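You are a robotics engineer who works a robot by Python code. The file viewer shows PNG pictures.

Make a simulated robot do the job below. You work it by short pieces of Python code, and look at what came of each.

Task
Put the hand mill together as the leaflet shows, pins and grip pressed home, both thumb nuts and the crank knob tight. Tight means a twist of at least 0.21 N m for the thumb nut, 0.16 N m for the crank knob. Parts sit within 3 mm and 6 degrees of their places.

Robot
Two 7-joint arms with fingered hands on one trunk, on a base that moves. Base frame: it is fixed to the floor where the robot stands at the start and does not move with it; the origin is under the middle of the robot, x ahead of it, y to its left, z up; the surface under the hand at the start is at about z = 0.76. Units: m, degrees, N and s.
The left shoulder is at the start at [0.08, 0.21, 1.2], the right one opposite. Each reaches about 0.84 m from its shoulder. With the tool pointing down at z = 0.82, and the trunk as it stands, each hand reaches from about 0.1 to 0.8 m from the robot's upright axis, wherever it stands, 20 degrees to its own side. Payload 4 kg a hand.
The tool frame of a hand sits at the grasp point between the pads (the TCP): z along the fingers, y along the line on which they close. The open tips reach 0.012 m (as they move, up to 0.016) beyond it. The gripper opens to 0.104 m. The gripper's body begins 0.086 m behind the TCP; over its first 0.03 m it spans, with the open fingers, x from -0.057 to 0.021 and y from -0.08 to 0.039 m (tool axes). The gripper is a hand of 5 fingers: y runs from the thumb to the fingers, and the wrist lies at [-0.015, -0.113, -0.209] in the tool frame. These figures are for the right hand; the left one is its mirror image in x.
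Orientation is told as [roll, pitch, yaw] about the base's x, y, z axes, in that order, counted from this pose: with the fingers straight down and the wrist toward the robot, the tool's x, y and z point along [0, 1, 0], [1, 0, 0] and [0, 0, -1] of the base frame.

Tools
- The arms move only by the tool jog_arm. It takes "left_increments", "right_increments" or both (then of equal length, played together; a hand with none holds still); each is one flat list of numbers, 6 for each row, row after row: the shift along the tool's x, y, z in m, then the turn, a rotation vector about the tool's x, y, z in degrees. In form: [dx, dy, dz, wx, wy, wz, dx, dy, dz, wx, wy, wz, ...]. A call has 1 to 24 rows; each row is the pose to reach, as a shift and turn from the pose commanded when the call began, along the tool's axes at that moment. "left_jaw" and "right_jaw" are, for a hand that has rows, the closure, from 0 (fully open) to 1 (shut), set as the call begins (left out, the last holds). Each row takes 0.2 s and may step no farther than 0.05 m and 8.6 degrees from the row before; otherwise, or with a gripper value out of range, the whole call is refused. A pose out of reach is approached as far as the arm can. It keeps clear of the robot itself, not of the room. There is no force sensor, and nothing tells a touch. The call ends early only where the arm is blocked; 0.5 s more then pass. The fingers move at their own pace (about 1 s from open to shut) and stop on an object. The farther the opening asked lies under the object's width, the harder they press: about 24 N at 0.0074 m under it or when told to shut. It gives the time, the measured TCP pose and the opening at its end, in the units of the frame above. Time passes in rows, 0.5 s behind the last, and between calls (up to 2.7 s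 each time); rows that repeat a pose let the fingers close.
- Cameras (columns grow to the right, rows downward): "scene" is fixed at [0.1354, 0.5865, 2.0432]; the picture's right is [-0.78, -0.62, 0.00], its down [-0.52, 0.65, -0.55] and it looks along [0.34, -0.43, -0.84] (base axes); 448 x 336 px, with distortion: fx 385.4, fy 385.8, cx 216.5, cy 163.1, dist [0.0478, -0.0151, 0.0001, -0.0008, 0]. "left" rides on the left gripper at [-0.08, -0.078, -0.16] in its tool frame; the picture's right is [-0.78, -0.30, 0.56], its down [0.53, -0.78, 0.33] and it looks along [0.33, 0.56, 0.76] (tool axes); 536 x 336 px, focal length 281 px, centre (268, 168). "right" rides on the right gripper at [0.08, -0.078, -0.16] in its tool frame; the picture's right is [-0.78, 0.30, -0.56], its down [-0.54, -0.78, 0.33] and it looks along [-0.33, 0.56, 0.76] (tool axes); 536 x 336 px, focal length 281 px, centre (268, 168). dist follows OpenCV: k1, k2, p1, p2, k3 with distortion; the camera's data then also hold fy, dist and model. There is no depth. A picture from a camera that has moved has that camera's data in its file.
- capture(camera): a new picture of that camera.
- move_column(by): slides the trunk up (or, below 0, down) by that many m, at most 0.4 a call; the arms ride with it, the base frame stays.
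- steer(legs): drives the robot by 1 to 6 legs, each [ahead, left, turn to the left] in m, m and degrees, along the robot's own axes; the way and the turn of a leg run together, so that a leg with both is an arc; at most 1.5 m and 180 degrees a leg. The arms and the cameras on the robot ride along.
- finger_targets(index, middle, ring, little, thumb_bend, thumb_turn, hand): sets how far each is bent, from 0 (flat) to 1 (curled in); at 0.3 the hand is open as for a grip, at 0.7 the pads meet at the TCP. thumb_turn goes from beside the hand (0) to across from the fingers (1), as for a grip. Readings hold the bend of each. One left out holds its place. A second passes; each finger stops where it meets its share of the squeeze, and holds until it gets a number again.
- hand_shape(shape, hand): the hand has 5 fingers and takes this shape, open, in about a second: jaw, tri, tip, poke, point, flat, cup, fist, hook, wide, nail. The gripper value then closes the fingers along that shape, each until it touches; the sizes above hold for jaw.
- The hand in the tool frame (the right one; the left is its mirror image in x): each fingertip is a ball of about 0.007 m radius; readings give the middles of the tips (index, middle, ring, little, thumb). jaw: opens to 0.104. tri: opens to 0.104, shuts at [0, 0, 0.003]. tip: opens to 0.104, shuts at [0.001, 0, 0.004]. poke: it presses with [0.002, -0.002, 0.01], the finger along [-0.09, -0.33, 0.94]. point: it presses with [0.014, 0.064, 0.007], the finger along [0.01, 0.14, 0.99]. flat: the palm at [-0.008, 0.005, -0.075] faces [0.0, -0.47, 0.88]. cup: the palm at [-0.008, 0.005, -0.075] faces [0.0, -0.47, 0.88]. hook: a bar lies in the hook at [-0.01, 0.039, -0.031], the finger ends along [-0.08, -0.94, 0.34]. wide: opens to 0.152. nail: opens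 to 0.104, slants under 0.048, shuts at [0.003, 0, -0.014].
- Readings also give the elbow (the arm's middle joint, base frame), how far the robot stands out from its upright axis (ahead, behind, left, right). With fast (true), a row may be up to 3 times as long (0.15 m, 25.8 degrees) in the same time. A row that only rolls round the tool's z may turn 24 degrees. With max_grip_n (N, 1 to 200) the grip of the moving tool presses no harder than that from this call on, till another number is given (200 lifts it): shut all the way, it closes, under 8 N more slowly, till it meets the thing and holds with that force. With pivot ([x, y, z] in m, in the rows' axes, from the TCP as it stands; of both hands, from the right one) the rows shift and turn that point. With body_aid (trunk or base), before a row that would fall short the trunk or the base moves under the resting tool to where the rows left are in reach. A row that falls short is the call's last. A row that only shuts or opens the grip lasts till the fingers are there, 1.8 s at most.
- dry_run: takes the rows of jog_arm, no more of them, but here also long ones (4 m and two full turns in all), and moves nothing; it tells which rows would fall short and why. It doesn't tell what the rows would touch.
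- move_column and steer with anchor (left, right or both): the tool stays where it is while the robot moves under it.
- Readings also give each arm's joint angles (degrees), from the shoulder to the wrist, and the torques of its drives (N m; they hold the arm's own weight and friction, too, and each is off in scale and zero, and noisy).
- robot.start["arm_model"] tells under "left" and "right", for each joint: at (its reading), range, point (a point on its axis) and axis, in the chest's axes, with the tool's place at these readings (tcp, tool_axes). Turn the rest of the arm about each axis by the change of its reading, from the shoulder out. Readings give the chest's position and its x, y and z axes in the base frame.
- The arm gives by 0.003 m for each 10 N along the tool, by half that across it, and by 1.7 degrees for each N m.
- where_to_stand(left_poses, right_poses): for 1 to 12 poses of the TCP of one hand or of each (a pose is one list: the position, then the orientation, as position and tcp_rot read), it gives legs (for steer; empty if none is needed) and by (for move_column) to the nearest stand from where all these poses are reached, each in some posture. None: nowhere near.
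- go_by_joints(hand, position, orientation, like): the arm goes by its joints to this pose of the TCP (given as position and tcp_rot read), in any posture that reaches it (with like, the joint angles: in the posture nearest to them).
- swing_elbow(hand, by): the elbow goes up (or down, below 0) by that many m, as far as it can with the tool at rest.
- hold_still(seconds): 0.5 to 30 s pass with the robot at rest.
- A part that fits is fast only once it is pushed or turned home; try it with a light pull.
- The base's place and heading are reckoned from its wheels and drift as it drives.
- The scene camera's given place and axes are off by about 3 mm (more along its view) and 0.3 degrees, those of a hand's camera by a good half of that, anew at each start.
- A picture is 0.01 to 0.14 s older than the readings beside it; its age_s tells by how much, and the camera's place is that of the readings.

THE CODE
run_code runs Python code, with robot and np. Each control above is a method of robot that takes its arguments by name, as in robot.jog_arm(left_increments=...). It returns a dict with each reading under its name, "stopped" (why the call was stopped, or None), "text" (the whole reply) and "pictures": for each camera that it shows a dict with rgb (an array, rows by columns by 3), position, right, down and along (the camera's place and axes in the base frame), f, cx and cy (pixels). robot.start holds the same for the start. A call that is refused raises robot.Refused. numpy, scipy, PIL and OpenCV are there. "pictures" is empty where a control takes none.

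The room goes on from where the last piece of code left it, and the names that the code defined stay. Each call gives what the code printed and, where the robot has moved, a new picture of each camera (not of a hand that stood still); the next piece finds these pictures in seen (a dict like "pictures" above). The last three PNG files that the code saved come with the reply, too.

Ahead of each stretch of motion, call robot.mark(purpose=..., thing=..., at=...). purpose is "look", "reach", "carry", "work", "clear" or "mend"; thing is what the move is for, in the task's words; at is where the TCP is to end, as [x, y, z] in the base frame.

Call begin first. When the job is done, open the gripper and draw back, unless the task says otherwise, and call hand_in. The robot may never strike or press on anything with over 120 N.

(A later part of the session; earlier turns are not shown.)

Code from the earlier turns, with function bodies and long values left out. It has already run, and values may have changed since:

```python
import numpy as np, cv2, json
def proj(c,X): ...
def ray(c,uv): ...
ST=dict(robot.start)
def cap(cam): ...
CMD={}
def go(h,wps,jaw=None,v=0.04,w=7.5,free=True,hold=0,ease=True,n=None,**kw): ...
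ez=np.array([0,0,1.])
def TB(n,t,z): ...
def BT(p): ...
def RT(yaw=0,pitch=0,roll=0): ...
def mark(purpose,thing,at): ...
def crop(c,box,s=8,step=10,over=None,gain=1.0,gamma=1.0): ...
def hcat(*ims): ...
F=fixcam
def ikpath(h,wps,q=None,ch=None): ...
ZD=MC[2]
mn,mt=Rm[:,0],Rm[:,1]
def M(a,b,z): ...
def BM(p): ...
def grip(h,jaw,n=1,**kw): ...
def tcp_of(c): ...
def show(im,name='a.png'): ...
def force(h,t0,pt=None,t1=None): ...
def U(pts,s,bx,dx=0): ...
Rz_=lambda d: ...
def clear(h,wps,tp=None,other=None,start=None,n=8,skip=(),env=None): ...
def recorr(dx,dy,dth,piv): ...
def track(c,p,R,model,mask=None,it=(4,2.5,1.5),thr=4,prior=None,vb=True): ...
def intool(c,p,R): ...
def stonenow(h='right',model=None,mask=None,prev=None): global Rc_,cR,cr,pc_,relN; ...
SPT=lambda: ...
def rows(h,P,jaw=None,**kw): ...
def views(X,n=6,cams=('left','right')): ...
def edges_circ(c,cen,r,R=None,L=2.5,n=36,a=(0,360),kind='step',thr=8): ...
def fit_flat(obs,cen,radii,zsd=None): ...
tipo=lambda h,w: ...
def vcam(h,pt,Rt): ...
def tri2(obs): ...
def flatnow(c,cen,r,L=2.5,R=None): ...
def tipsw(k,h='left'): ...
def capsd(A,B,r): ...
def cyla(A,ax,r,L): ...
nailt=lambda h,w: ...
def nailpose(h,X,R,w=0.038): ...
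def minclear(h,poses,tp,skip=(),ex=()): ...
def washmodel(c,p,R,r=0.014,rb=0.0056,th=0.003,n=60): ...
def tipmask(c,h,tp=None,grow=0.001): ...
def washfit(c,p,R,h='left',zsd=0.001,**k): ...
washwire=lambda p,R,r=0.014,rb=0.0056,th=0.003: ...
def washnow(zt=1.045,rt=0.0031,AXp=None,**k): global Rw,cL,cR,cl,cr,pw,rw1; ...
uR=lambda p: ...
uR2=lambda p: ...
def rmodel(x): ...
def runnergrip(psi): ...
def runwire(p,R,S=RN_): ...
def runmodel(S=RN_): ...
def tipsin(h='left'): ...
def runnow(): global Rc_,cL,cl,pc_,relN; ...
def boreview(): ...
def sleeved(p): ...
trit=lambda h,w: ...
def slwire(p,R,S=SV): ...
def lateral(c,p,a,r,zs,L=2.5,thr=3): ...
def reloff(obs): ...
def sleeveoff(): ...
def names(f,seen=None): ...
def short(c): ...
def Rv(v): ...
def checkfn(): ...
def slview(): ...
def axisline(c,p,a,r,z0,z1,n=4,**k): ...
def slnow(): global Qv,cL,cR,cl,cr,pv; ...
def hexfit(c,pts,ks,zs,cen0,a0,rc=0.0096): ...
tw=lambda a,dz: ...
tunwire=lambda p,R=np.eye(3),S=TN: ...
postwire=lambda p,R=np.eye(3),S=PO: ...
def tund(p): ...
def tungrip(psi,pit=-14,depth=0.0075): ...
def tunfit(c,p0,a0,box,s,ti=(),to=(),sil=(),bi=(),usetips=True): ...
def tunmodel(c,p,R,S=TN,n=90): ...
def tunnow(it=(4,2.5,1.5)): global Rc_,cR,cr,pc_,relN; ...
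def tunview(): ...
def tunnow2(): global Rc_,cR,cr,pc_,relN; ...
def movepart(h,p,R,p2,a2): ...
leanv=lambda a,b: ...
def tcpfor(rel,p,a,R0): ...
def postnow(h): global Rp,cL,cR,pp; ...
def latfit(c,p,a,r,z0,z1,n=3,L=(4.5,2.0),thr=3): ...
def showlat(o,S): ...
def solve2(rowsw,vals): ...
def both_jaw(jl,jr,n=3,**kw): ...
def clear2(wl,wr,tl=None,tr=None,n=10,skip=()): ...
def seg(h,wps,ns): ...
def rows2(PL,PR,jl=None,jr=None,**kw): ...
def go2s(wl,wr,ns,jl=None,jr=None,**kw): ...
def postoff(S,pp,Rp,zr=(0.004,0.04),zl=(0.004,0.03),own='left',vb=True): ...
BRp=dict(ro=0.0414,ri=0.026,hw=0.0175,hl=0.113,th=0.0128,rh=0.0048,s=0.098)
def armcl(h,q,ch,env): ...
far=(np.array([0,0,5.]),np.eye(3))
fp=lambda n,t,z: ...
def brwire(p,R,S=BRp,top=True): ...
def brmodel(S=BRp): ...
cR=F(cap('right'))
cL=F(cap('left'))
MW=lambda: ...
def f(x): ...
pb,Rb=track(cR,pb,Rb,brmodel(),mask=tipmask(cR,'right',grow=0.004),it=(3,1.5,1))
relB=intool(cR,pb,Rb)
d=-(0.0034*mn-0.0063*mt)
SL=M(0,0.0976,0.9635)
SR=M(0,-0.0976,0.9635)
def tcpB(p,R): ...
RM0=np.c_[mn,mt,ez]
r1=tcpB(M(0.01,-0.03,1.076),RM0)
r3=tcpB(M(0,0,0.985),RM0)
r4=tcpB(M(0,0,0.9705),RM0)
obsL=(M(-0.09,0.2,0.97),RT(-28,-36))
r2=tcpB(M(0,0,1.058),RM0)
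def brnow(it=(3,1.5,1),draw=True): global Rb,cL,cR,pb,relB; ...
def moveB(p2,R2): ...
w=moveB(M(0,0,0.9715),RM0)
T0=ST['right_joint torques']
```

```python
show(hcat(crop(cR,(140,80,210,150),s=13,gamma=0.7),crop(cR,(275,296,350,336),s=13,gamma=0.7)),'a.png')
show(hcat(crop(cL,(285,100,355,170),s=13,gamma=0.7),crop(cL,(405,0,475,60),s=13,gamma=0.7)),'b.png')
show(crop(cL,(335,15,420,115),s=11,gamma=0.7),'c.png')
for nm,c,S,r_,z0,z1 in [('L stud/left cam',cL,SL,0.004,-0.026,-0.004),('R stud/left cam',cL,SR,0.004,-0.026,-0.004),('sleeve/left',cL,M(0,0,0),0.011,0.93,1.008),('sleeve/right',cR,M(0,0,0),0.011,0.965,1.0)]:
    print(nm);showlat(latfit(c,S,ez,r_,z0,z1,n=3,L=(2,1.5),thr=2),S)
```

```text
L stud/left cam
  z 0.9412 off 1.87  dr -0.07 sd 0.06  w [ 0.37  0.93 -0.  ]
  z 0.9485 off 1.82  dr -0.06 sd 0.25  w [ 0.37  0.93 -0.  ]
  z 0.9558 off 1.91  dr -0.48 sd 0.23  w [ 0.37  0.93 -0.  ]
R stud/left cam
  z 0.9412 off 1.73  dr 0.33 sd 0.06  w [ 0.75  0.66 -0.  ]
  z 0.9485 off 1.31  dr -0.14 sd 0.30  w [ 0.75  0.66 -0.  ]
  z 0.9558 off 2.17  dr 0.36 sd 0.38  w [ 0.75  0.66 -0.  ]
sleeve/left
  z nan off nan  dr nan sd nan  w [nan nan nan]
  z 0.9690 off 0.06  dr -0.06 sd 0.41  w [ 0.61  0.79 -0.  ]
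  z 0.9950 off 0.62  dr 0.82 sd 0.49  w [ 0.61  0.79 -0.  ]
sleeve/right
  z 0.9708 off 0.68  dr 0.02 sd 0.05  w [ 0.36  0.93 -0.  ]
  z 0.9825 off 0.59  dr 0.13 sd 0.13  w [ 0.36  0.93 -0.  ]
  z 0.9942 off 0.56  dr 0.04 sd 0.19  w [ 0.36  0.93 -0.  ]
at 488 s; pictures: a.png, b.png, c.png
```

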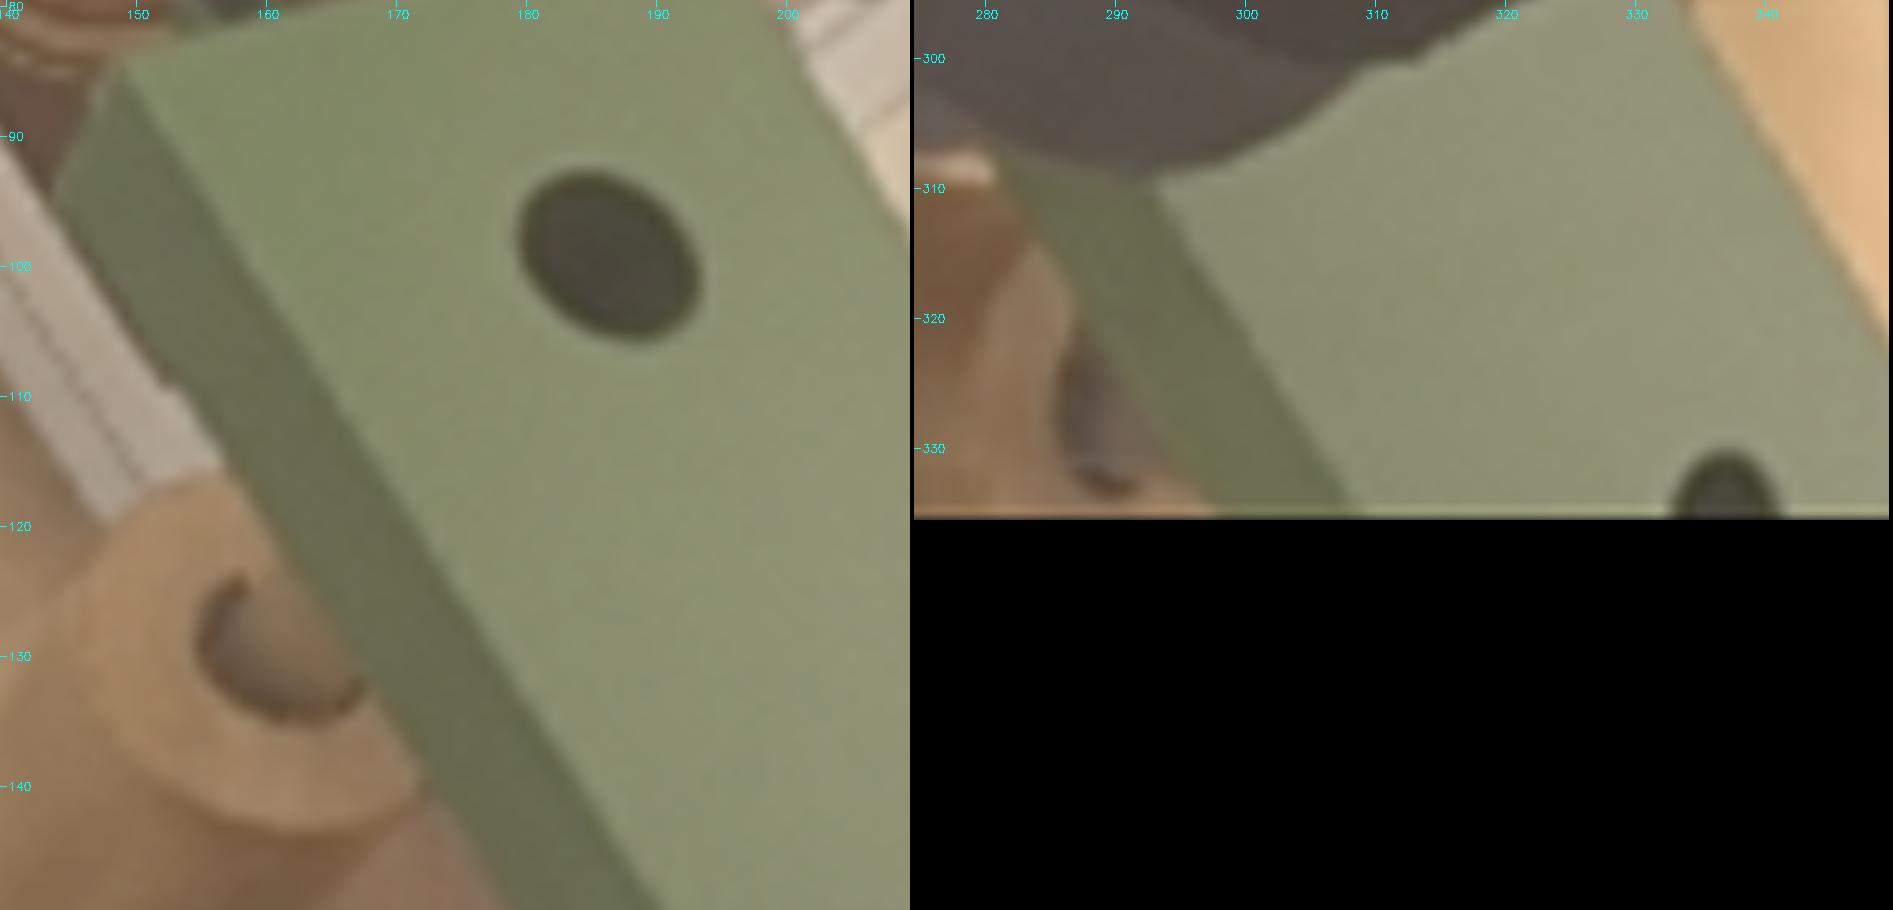

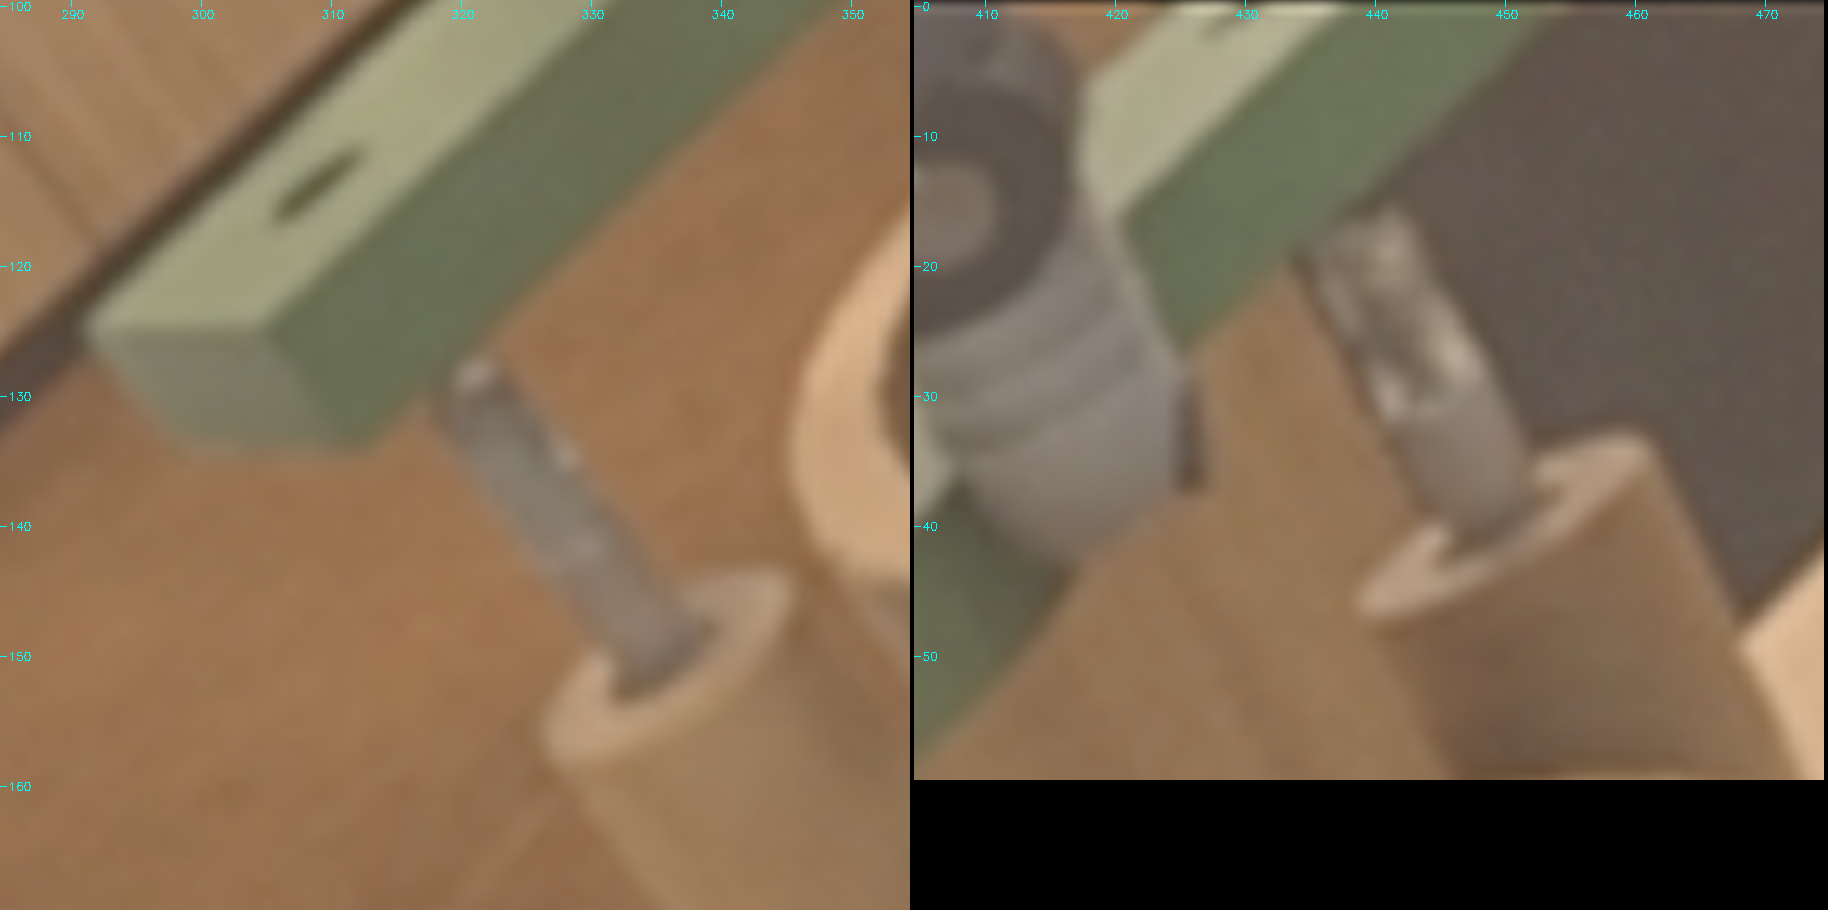

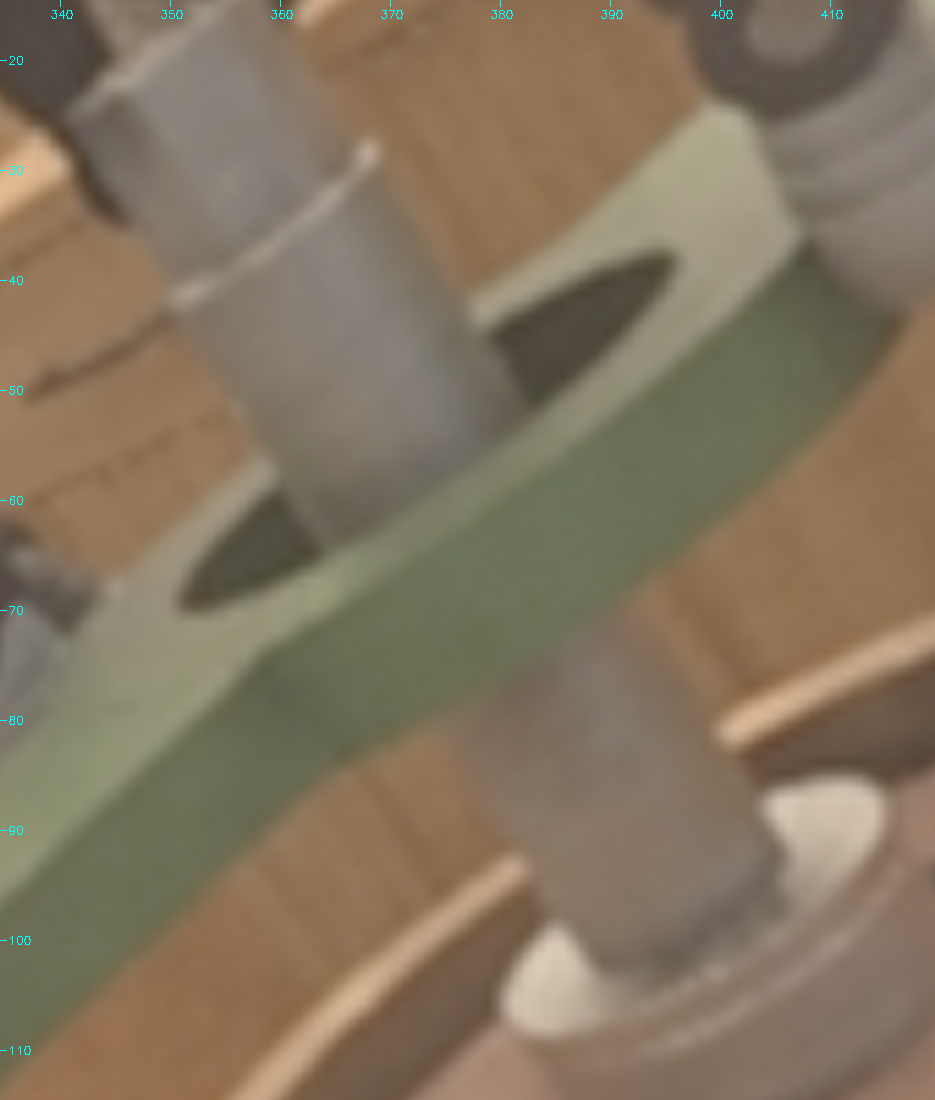

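```python
def lat(c,uv,S,z):
    """sideways offset of the ray through uv from the upright line through S"""
    o=c['position'];w=np.cross(ez,np.r_[S[:2],z]-o);w/=np.linalg.norm(w);d=ray(c,uv);d=np.ravel(d[1] if isinstance(d,tuple) else d)
    h=np.r_[(S-o)[:2],0];k=h@h/(d@h);X=o+k*d;return (X-S)@w*1000,np.array([w@mn,w@mt]),X[2]
u1=lambda p,s,b,dx=0:U([p],s,b,dx)[0]
C0=M(0,0,0);E=[]
hL=lat(cR,u1((608,257),13,(140,80)+(0,0)),SL,0.98);sL=lat(cR,u1((285,650),13,(140,80,0,0)),SL,0.93);print(hL,sL);E.append((hL[1],+1,hL[0]-sL[0],0.25))
hR=lat(cR,proj(cR,(pb+BRp['th']*Rb[:,2]-BRp['s']*Rb[:,1])[None])[0],SR,0.98);sR=lat(cR,u1((1112,410),13,(275,296,0,0),914),SR,0.93);print(hR,sR);E.append((hR[1],-1,hR[0]-sR[0],0.35))
h0=lat(cR,proj(cR,(pb+BRp['th']*Rb[:,2])[None])[0],C0,0.98);print(h0);E.append((h0[1],0,h0[0]-0.6,0.5))
h=lat(cL,u1((318,187),13,(285,100,0,0)),SL,0.98);print(h);E.append((h[1],+1,h[0]-1.87,0.3))
ha=lat(cL,u1((178,608),11,(335,15,0,0)),C0,0.98);hb=lat(cL,u1((677,258),11,(335,15,0,0)),C0,0.98);print(ha,hb);E.append((ha[1],0,(ha[0]+hb[0])/2-1.7,0.5))
print('sleeve shoulder',lat(cL,u1((172,305),11,(335,15,0,0)),C0,1.0),lat(cL,u1((377,148),11,(335,15,0,0)),C0,1.0))
h=lat(cL,u1((1203,40),13,(405,0,0,0),914),SR,0.98);print('right hole end',h);E.append((h[1],-1,h[0]-4.8-1.7,0.7))
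print('tips',lat(cL,u1((468,385),13,(285,100,0,0)),SL,0.96),lat(cL,u1((1358,232),13,(405,0,0,0),914),SR,0.96))
A=np.array([[w[0],w[1],-s*w[0]] for w,s,v,sd in E]);y=np.array([e[2] for e in E]);sd=np.array([e[3] for e in E])
x=np.linalg.lstsq(A/sd[:,None],y/sd,rcond=None)[0];print('y',y.round(2),'x',x.round(2),'res',(A@x-y).round(2),'yaw',np.degrees(x[2]/97.4))
```

```text
(np.float64(-0.017645420852566682), array([-0.4475,  0.8943]), np.float64(0.9832633972693734)) (np.float64(1.4102940162268098), array([-0.4475,  0.8943]), np.float64(0.9318467347269703))
(np.float64(-1.6789582431549908), array([0.7878, 0.6159]), np.float64(0.9829259028738297)) (np.float64(-1.078297866637234), array([0.7878, 0.6159]), np.float64(0.9309728250887033))
(np.float64(-0.7423925677996209), array([0.3629, 0.9318]), np.float64(0.9825615734283075))
(np.float64(1.4975674024491907), array([0.3794, 0.9252]), np.float64(0.9839273167561169))
(np.float64(27.371790013335755), array([0.6116, 0.7912]), np.float64(0.9843594037073974)) (np.float64(-25.464380891810904), array([0.6116, 0.7912]), np.float64(0.9842893927212193))
sleeve shoulder (np.float64(12.899988268897259), array([0.6116, 0.7912]), np.float64(1.0092911981754311)) (np.float64(-8.978171589059874), array([0.6116, 0.7912]), np.float64(1.0094473654094676))
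right hole end (np.float64(4.501196633353654), array([0.7506, 0.6607]), np.float64(0.98499967102697))
tips (np.float64(1.3652489975192674), array([0.3794, 0.9252]), np.float64(0.9632393331138729)) (np.float64(1.0250932809056374), array([0.7506, 0.6607]), np.float64(0.9631688035615423))
y [-1.43 -0.6  -1.34 -0.37 -0.75 -2.  ] x [ 0.39 -1.05 -0.75] res [-0.02 -0.33  0.5  -0.17  0.15  1.03] yaw -0.44077989663523437
at 488 s; pictures: none, as the robot has not moved
```

```python
def postlat(c,S,z0=-0.10,z1=-0.05):
    o=latfit(c,S,ez,0.0119,z0,z1,n=3,L=(3,1.5),thr=2);v=[((X-S)[:2]@w[:2]*1000,e*1000,sd*1000) for X,w,e,sd in o];return np.round(v,2)
print(postlat(cR,SL));ref_sl=showlat(latfit(cR,C0,ez,0.011,0.965,1.0,n=3,L=(2,1.5),thr=2),C0)
cR0,cL0,pb0,Rb0=cR,cL,pb,Rb
w=moveB(pb-0.0002*mn+0.001*mt-0.0058*ez,Rz_(0.5)@Rb)
r=go('right',[w+(0.002,)],hold=1);print(force('right',T0))
brnow(draw=False);print(postlat(cR,SL));showlat(latfit(cR,C0,ez,0.011,0.962,1.0,n=3,L=(2,1.5),thr=2),C0)
show(hcat(crop(cR,(140,80,210,150),s=13,gamma=0.7),crop(cR,(275,296,350,336),s=13,gamma=0.7)),'a.png')
show(hcat(crop(cL,(285,100,355,170),s=13,gamma=0.7),crop(cL,(405,0,475,60),s=13,gamma=0.7)),'b.png')
show(crop(cL,(335,15,420,115),s=11,gamma=0.7),'c.png')
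```

```text
[[ 1.67  0.31  0.34]
 [ 2.35 -0.25  0.35]
 [ 1.81 -0.2   0.27]]
  z 0.9708 off 0.68  dr 0.02 sd 0.05  w [ 0.36  0.93 -0.  ]
  z 0.9825 off 0.59  dr 0.13 sd 0.13  w [ 0.36  0.93 -0.  ]
  z 0.9942 off 0.56  dr 0.04 sd 0.19  w [ 0.36  0.93 -0.  ]
right T [0.6282 0.2427 0.9793] w 0.0771 err mm [0.  0.1 1.4] deg [ 0.   0.  -0.5] t 489.0
(array([-0.8, -0.1, -0.1]), array([ 0. ,  0.1,  0. , -0.2,  0. , -0. ,  0.1]))
pic 300 right
pic 301 left
n 66 med 0.09 sd [0.26 0.1  0.36 0.17 0.26 0.14] | T [0.6275 0.2412 0.9676] lean [ 0.3 -0. ] heading 0.6
M [-0.0012  0.0005  0.9676] lean [ 0.35 -0.03] yaw -0.06 in hand [-0.0003 -0.0015  0.0122]
[[ 1.62  0.22  0.1 ]
 [ 2.28 -0.38  0.45]
 [ 1.76 -0.25  0.26]]
  z 0.9683 off 1.20  dr 0.00 sd 0.04  w [ 0.36  0.93 -0.  ]
  z 0.9810 off 1.15  dr 0.08 sd 0.11  w [ 0.36  0.93 -0.  ]
  z nan off nan  dr nan sd nan  w [nan nan nan]
at 489 s; pictures: scene, right, a.png, b.png, c.png
```

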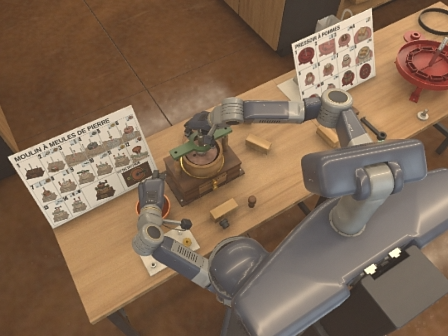

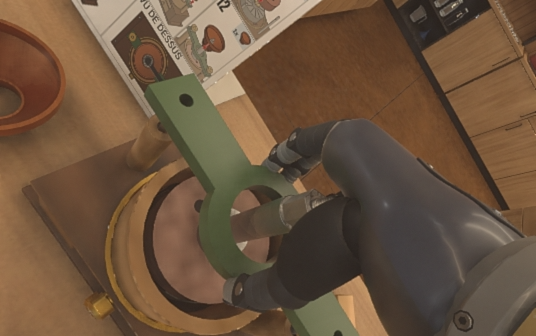

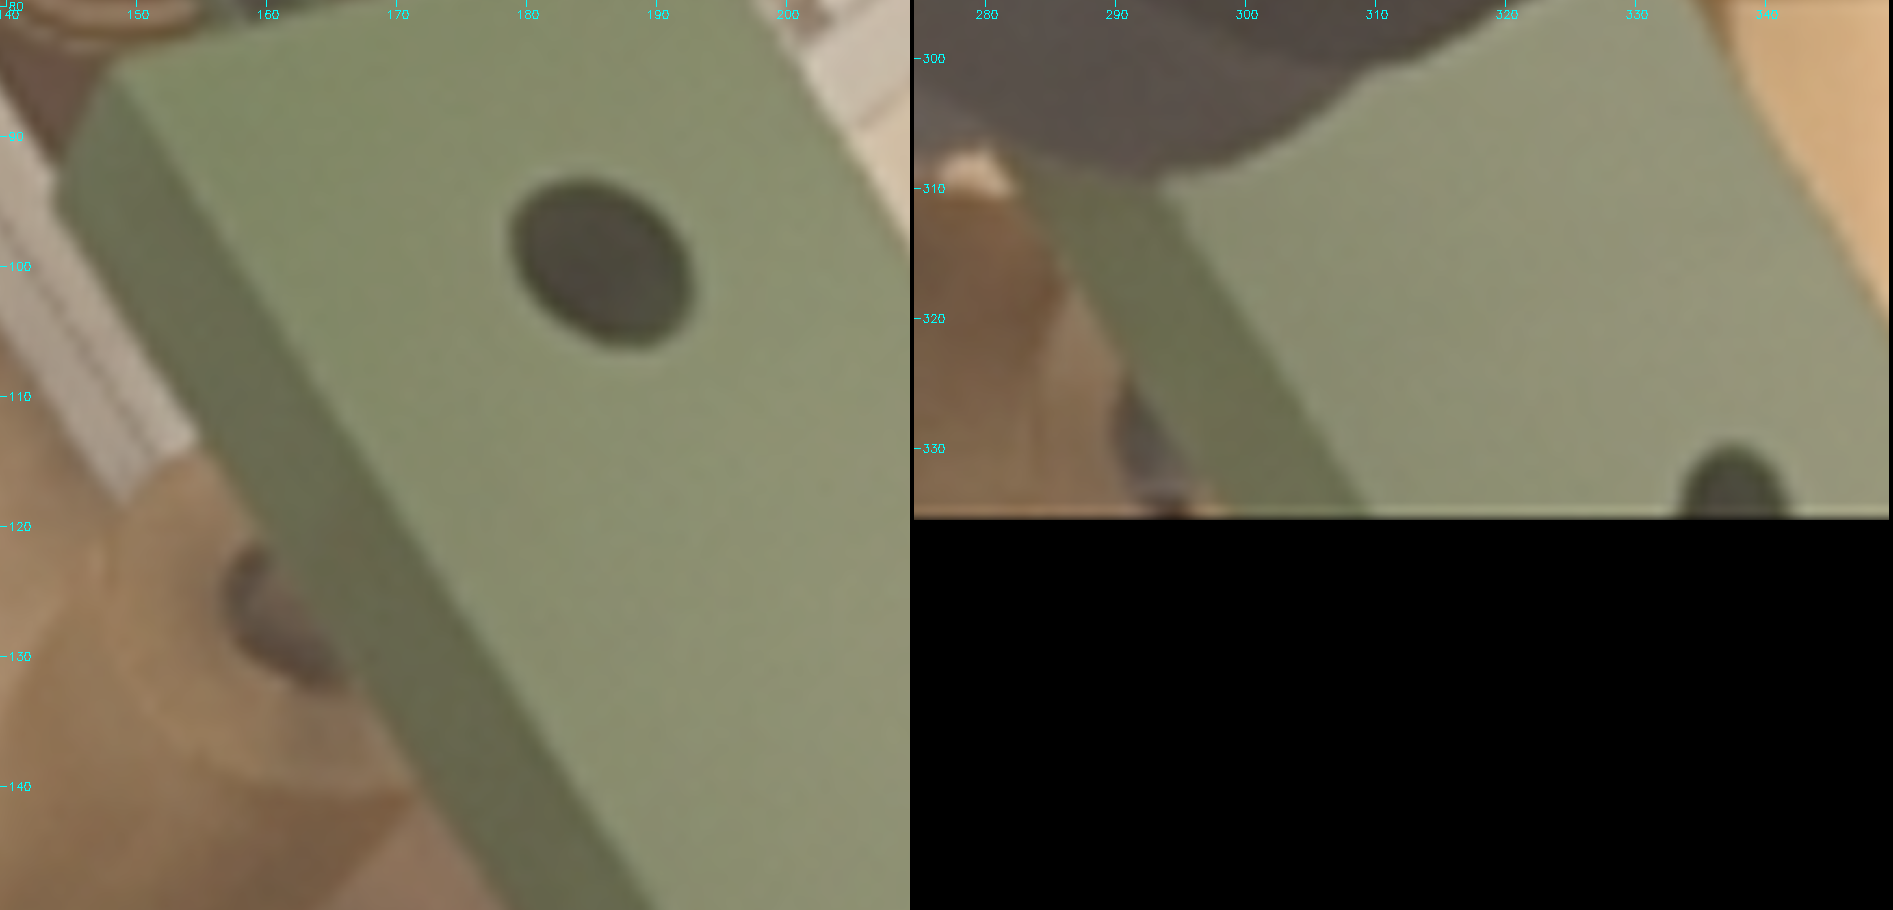

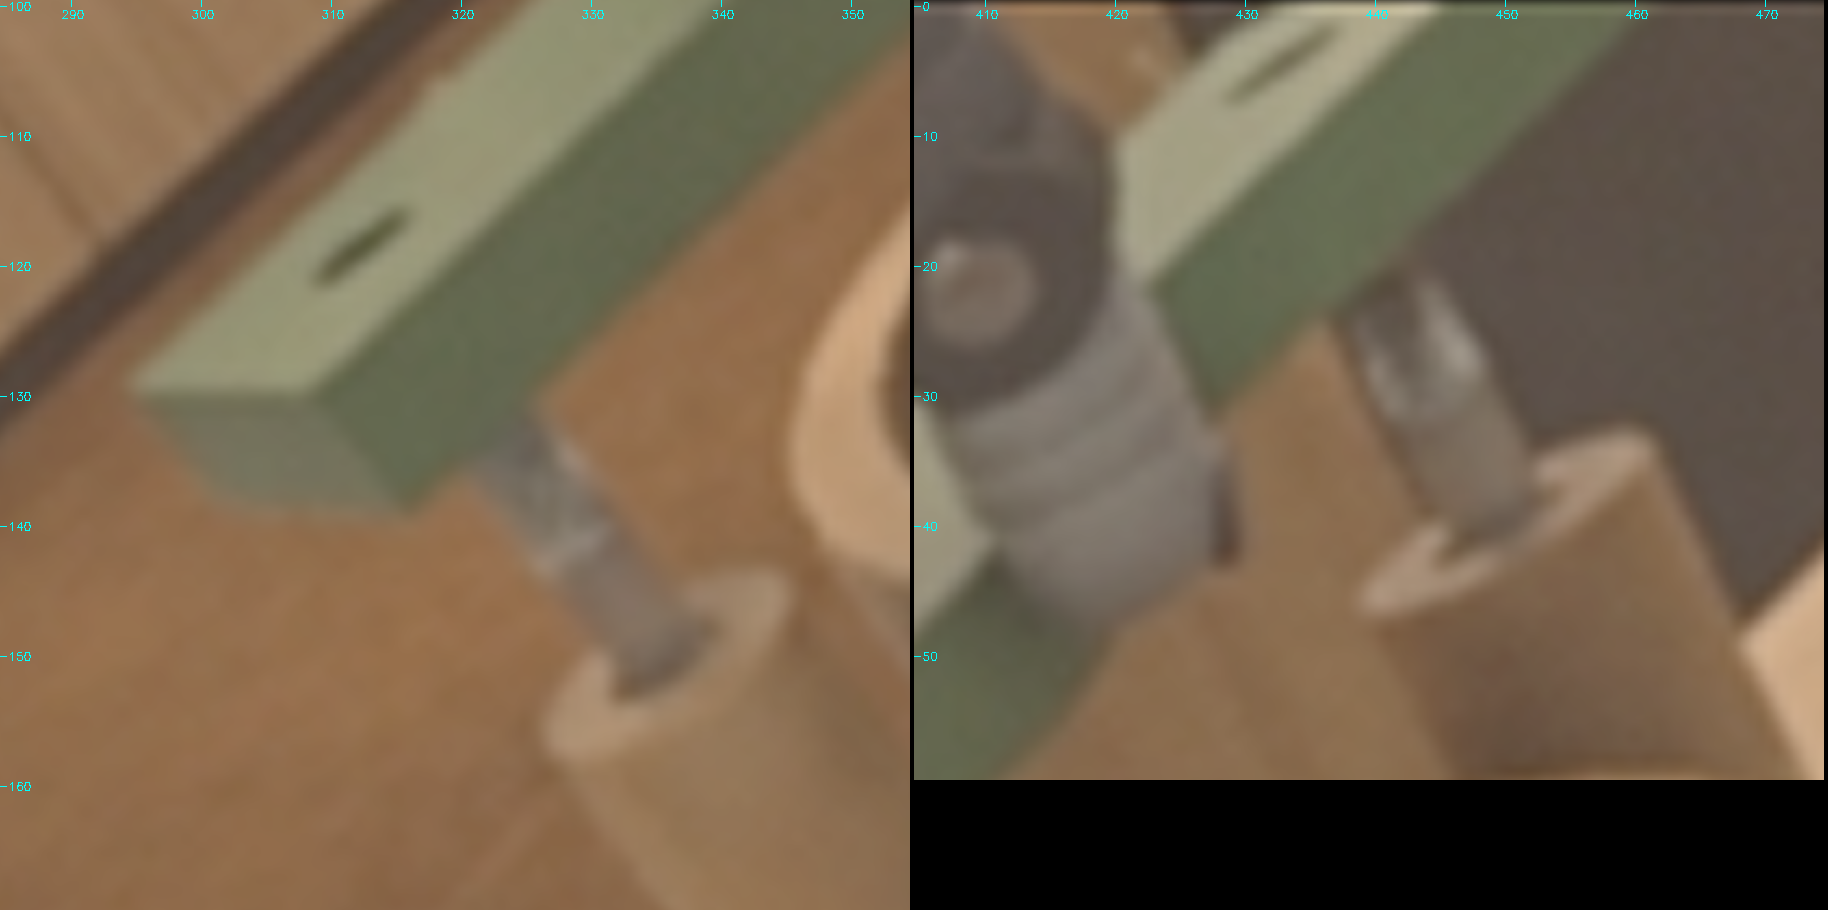

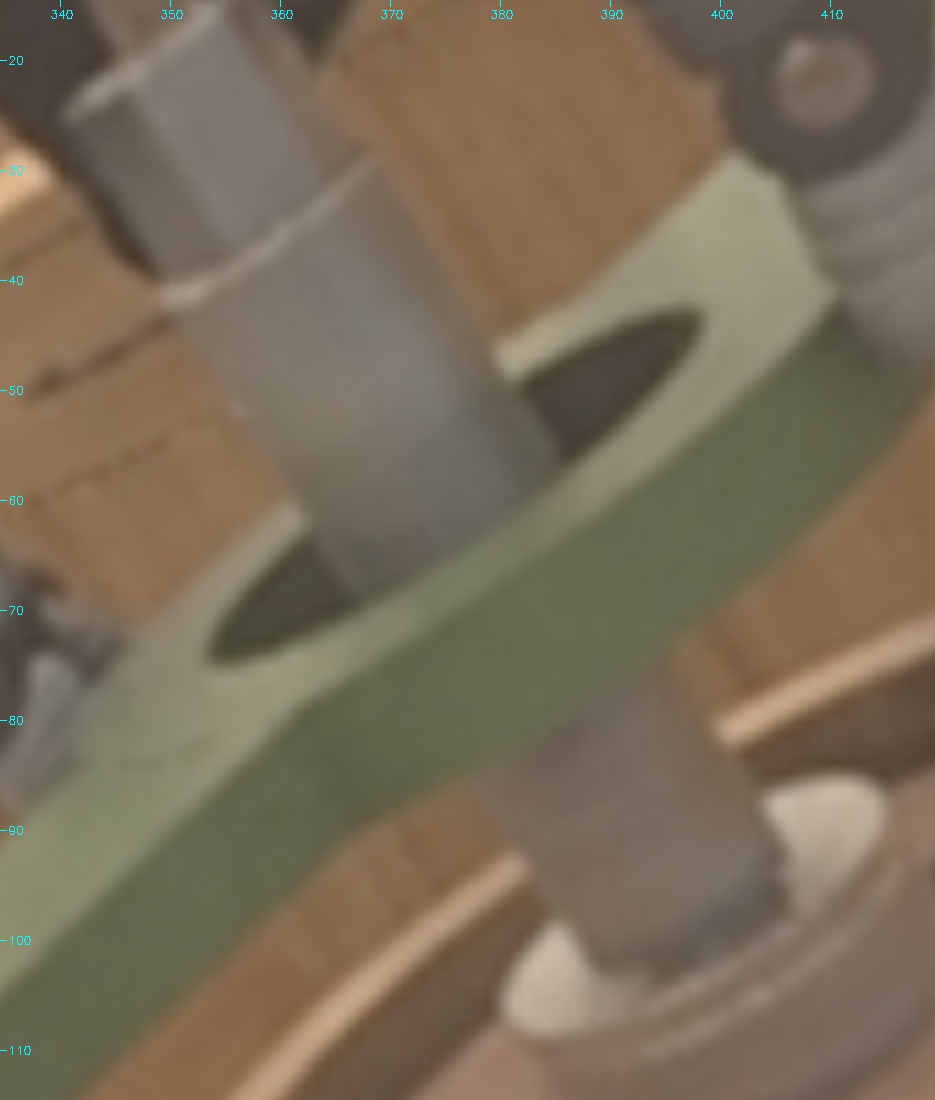

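```python
E=[]
hL=lat(cR,u1((602,264),13,(140,80,0,0)),SL,0.98);print(hL);E.append((hL[1],+1,hL[0]-1.35,0.25))
hR=lat(cR,proj(cR,(pb+BRp['th']*Rb[:,2]-BRp['s']*Rb[:,1])[None])[0],SR,0.98);sR=lat(cR,u1((1168,436),13,(275,296,0,0),914),SR,0.93);print(hR,sR);E.append((hR[1],-1,hR[0]-sR[0],0.4))
h0=lat(cR,proj(cR,(pb+BRp['th']*Rb[:,2])[None])[0],C0,0.98);print(h0);E.append((h0[1],0,h0[0]-1.15,0.5))
sl_=np.mean([(X-SL)[:2]@w[:2] for X,w,*_ in latfit(cL,SL,ez,0.004,-0.026,-0.008,n=3,L=(3,1.5),thr=2)])*1000;sr_=np.mean([(X-SR)[:2]@w[:2] for X,w,*_ in latfit(cL,SR,ez,0.004,-0.026,-0.008,n=3,L=(3,1.5),thr=2)])*1000;print(sl_,sr_)
h=lat(cL,u1((362,249),13,(285,100,0,0)),SL,0.98);print(h);E.append((h[1],+1,h[0]-sl_,0.3))
ha=lat(cL,u1((208,662),11,(335,15,0,0)),C0,0.98);hb=lat(cL,u1((703,315),11,(335,15,0,0)),C0,0.98);print(ha,hb);E.append((ha[1],0,(ha[0]+hb[0])/2-1.8,0.5))
h=lat(cL,u1((1281,65),13,(405,0,0,0),914),SR,0.98);print('right hole',h);E.append((h[1],-1,h[0]-sr_,0.3))
A=np.array([[w[0],w[1],-s*w[0]] for w,s,v,sd in E]);y=np.array([e[2] for e in E]);sd=np.array([e[3] for e in E])
x=np.linalg.lstsq(A/sd[:,None],y/sd,rcond=None)[0];print('y',y.round(2),'x',x.round(2),'res',(A@x-y).round(2),'yaw',np.degrees(x[2]/97.4))
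```

```text
(np.float64(0.3282232724800604), array([-0.4425,  0.8968]), np.float64(0.9790390860208776))
(np.float64(-0.5291497596635891), array([0.792 , 0.6106]), np.float64(0.9792045436365977)) (np.float64(-0.9244535213682353), array([0.792 , 0.6106]), np.float64(0.9322623464826919))
(np.float64(0.07691702398651536), array([0.3729, 0.9279]), np.float64(0.9787652904278679))
1.9313477696803998 1.944816586850367
(np.float64(1.7208810501929594), array([0.3795, 0.9252]), np.float64(0.9775584035361632))
(np.float64(27.858585453904244), array([0.6116, 0.7911]), np.float64(0.9778106186846776)) (np.float64(-24.942431389989867), array([0.6116, 0.7911]), np.float64(0.9782261847271012))
right hole (np.float64(0.5465410293358175), array([0.7506, 0.6607]), np.float64(0.9792048642825423))
y [-1.02  0.4  -1.07 -0.21 -0.34 -1.4 ] x [ 0.27 -0.74 -0.63] res [-0.04 -1.13  0.49 -0.13 -0.08  0.64] yaw -0.37090051753767306
at 489 s; pictures: none, as the robot has not moved
```

```python
w=moveB(pb-0.0004*mn+0.0008*mt,Rz_(0.35)@Rb)
P=[(w[0]-0.0005*ez,w[1]),(w[0]-0.002*ez,w[1]),(w[0]-0.004*ez,w[1]),(w[0]-0.006*ez,w[1]),(w[0]-0.008*ez,w[1])]
r=rows('right',P);print(force('right',T0))
brnow(draw=False)
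show(hcat(crop(cR,(140,70,210,140),s=13,gamma=0.7),crop(cR,(275,276,350,336),s=13,gamma=0.7)),'a.png')
show(crop(cL,(285,0,475,170),s=8,gamma=0.7),'b.png')
```

```text
right T [0.6281 0.2436 0.97  ] w 0.0771 err [ 0.3  0.2 -0.6] stopped None t 490.3
(array([-0.4,  0.5,  0.4]), array([-0.1,  0.2,  0.2, -0.6,  0.1, -0. ,  0.1]))
pic 302 right
pic 303 left
n 67 med 0.09 sd [0.26 0.09 0.37 0.17 0.25 0.14] | T [0.6274 0.2418 0.9574] lean [ 0.6 -0.5] heading 1.3
M [-0.0013  0.0012  0.9574] lean [ 0.58 -0.56] yaw 0.61 in hand [-0.0004 -0.0014  0.0124]
at 490 s; pictures: scene, right, a.png, b.png
```

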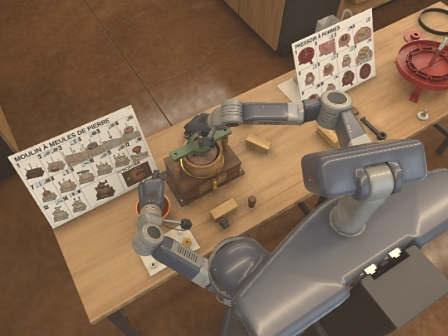

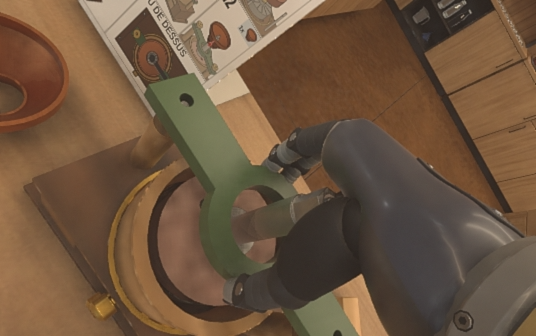

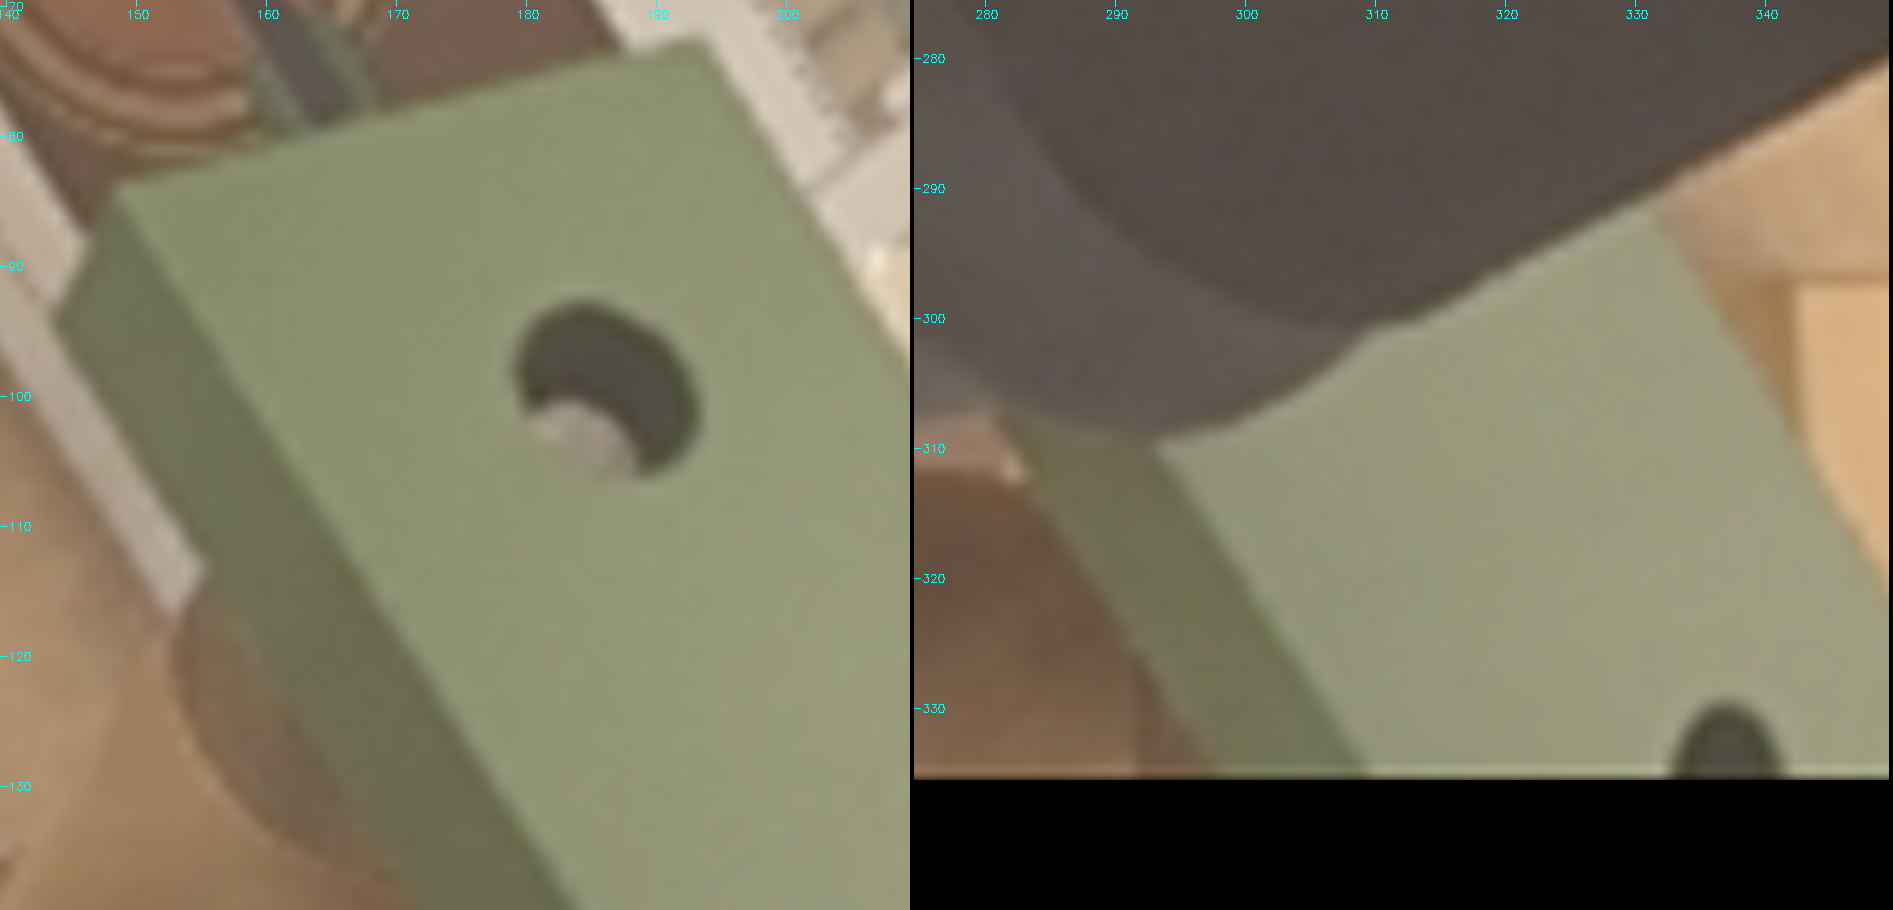

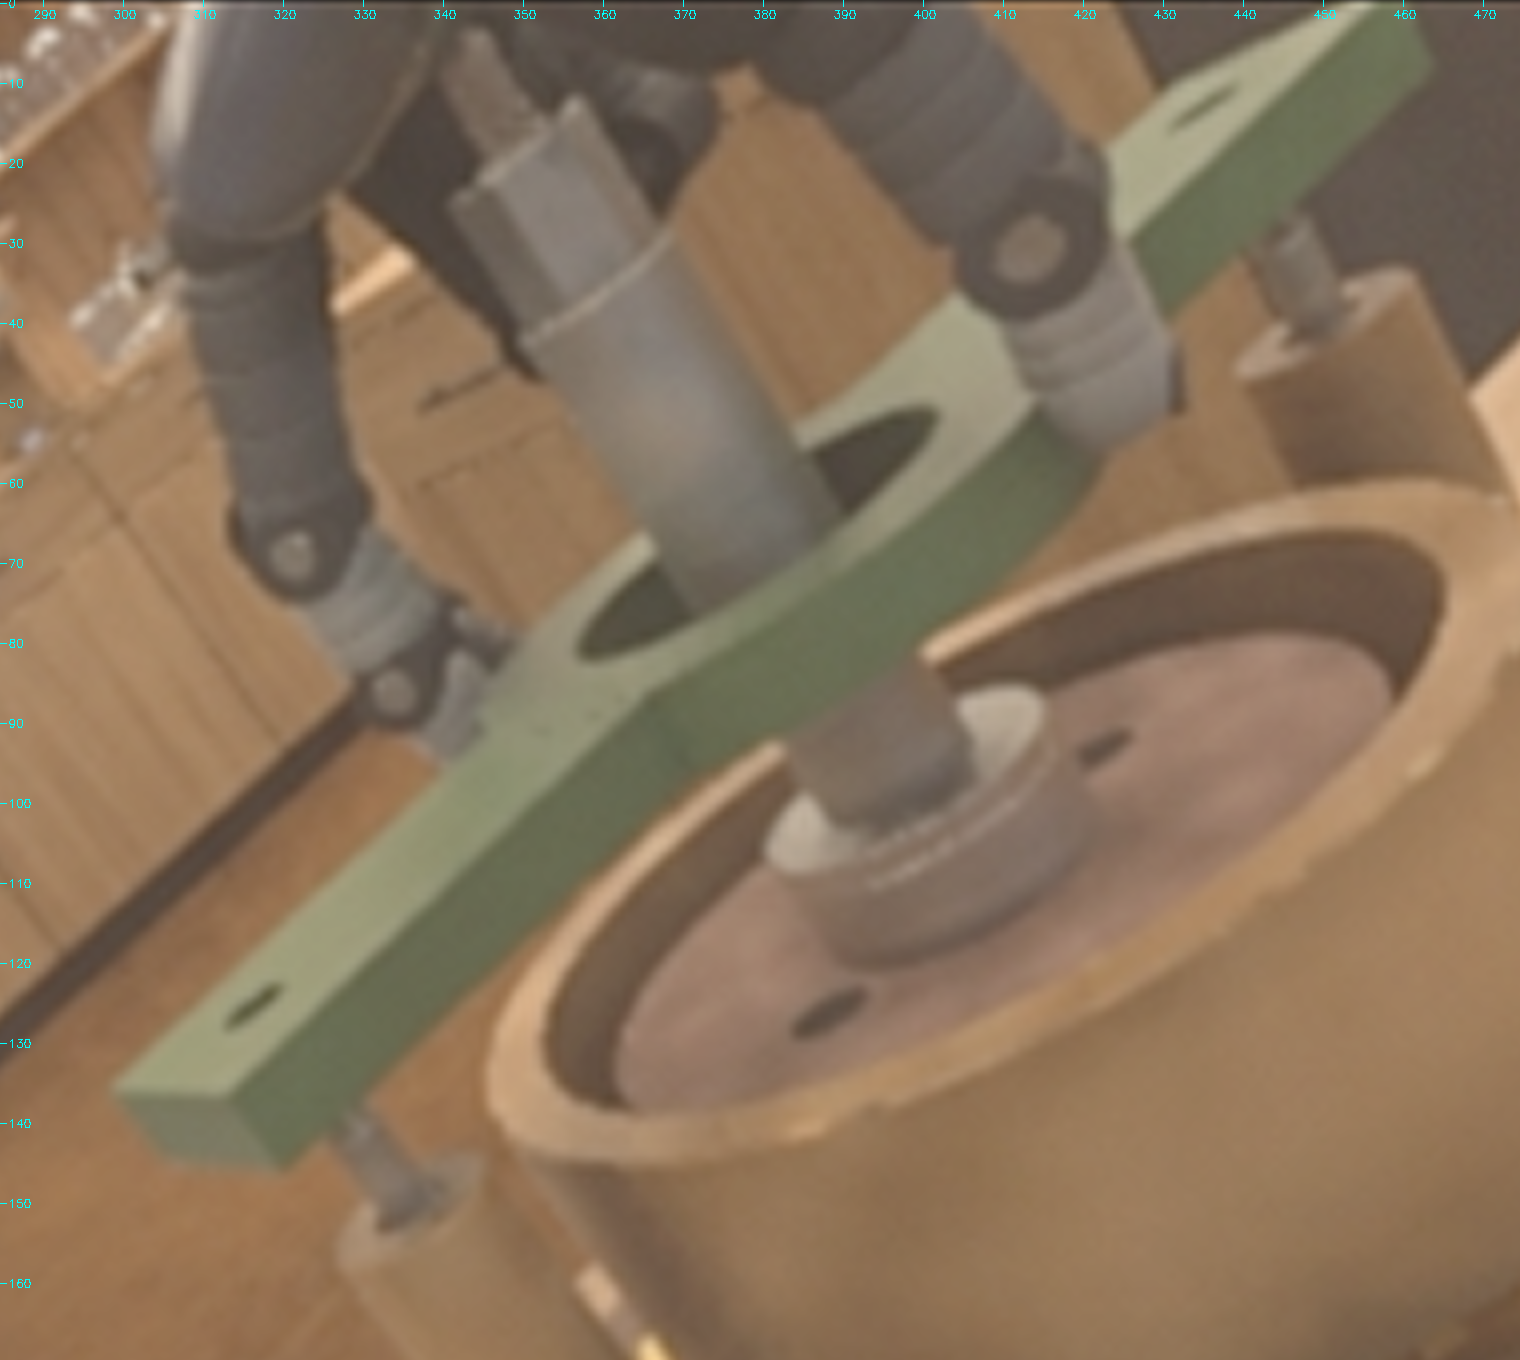

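```python
p,R=CMD['right']
mark('clear','bridge',p+0.09*ez)
r=grip('right',0.06,1)
cR=F(cap('right'));cL=F(cap('left'));pb,Rb=M(0,0,ZD+0.078),RM0
show(crop(cR,(100,50,400,336),s=4,step=20,gamma=0.8,over=brwire(pb,Rb)),'a.png');show(crop(cL,(285,0,500,180),s=7,gamma=0.7,over=brwire(pb,Rb)),'b.png')
```

```text
right grip w 0.097 bend [0.33, 0.33, 0.96, 0.96, 0.33, 0.98] err [ 0.   0.1 -0.3] t 491.8
[[ 0.0082  0.0538  0.005 ]
 [-0.0086  0.0542  0.0036]
 [-0.0251 -0.0075 -0.0575]
 [-0.0358 -0.0088 -0.0625]
 [ 0.     -0.057   0.0018]]
pic 304 right
pic 305 left
at 492 s; pictures: scene, right, a.png, b.png
```

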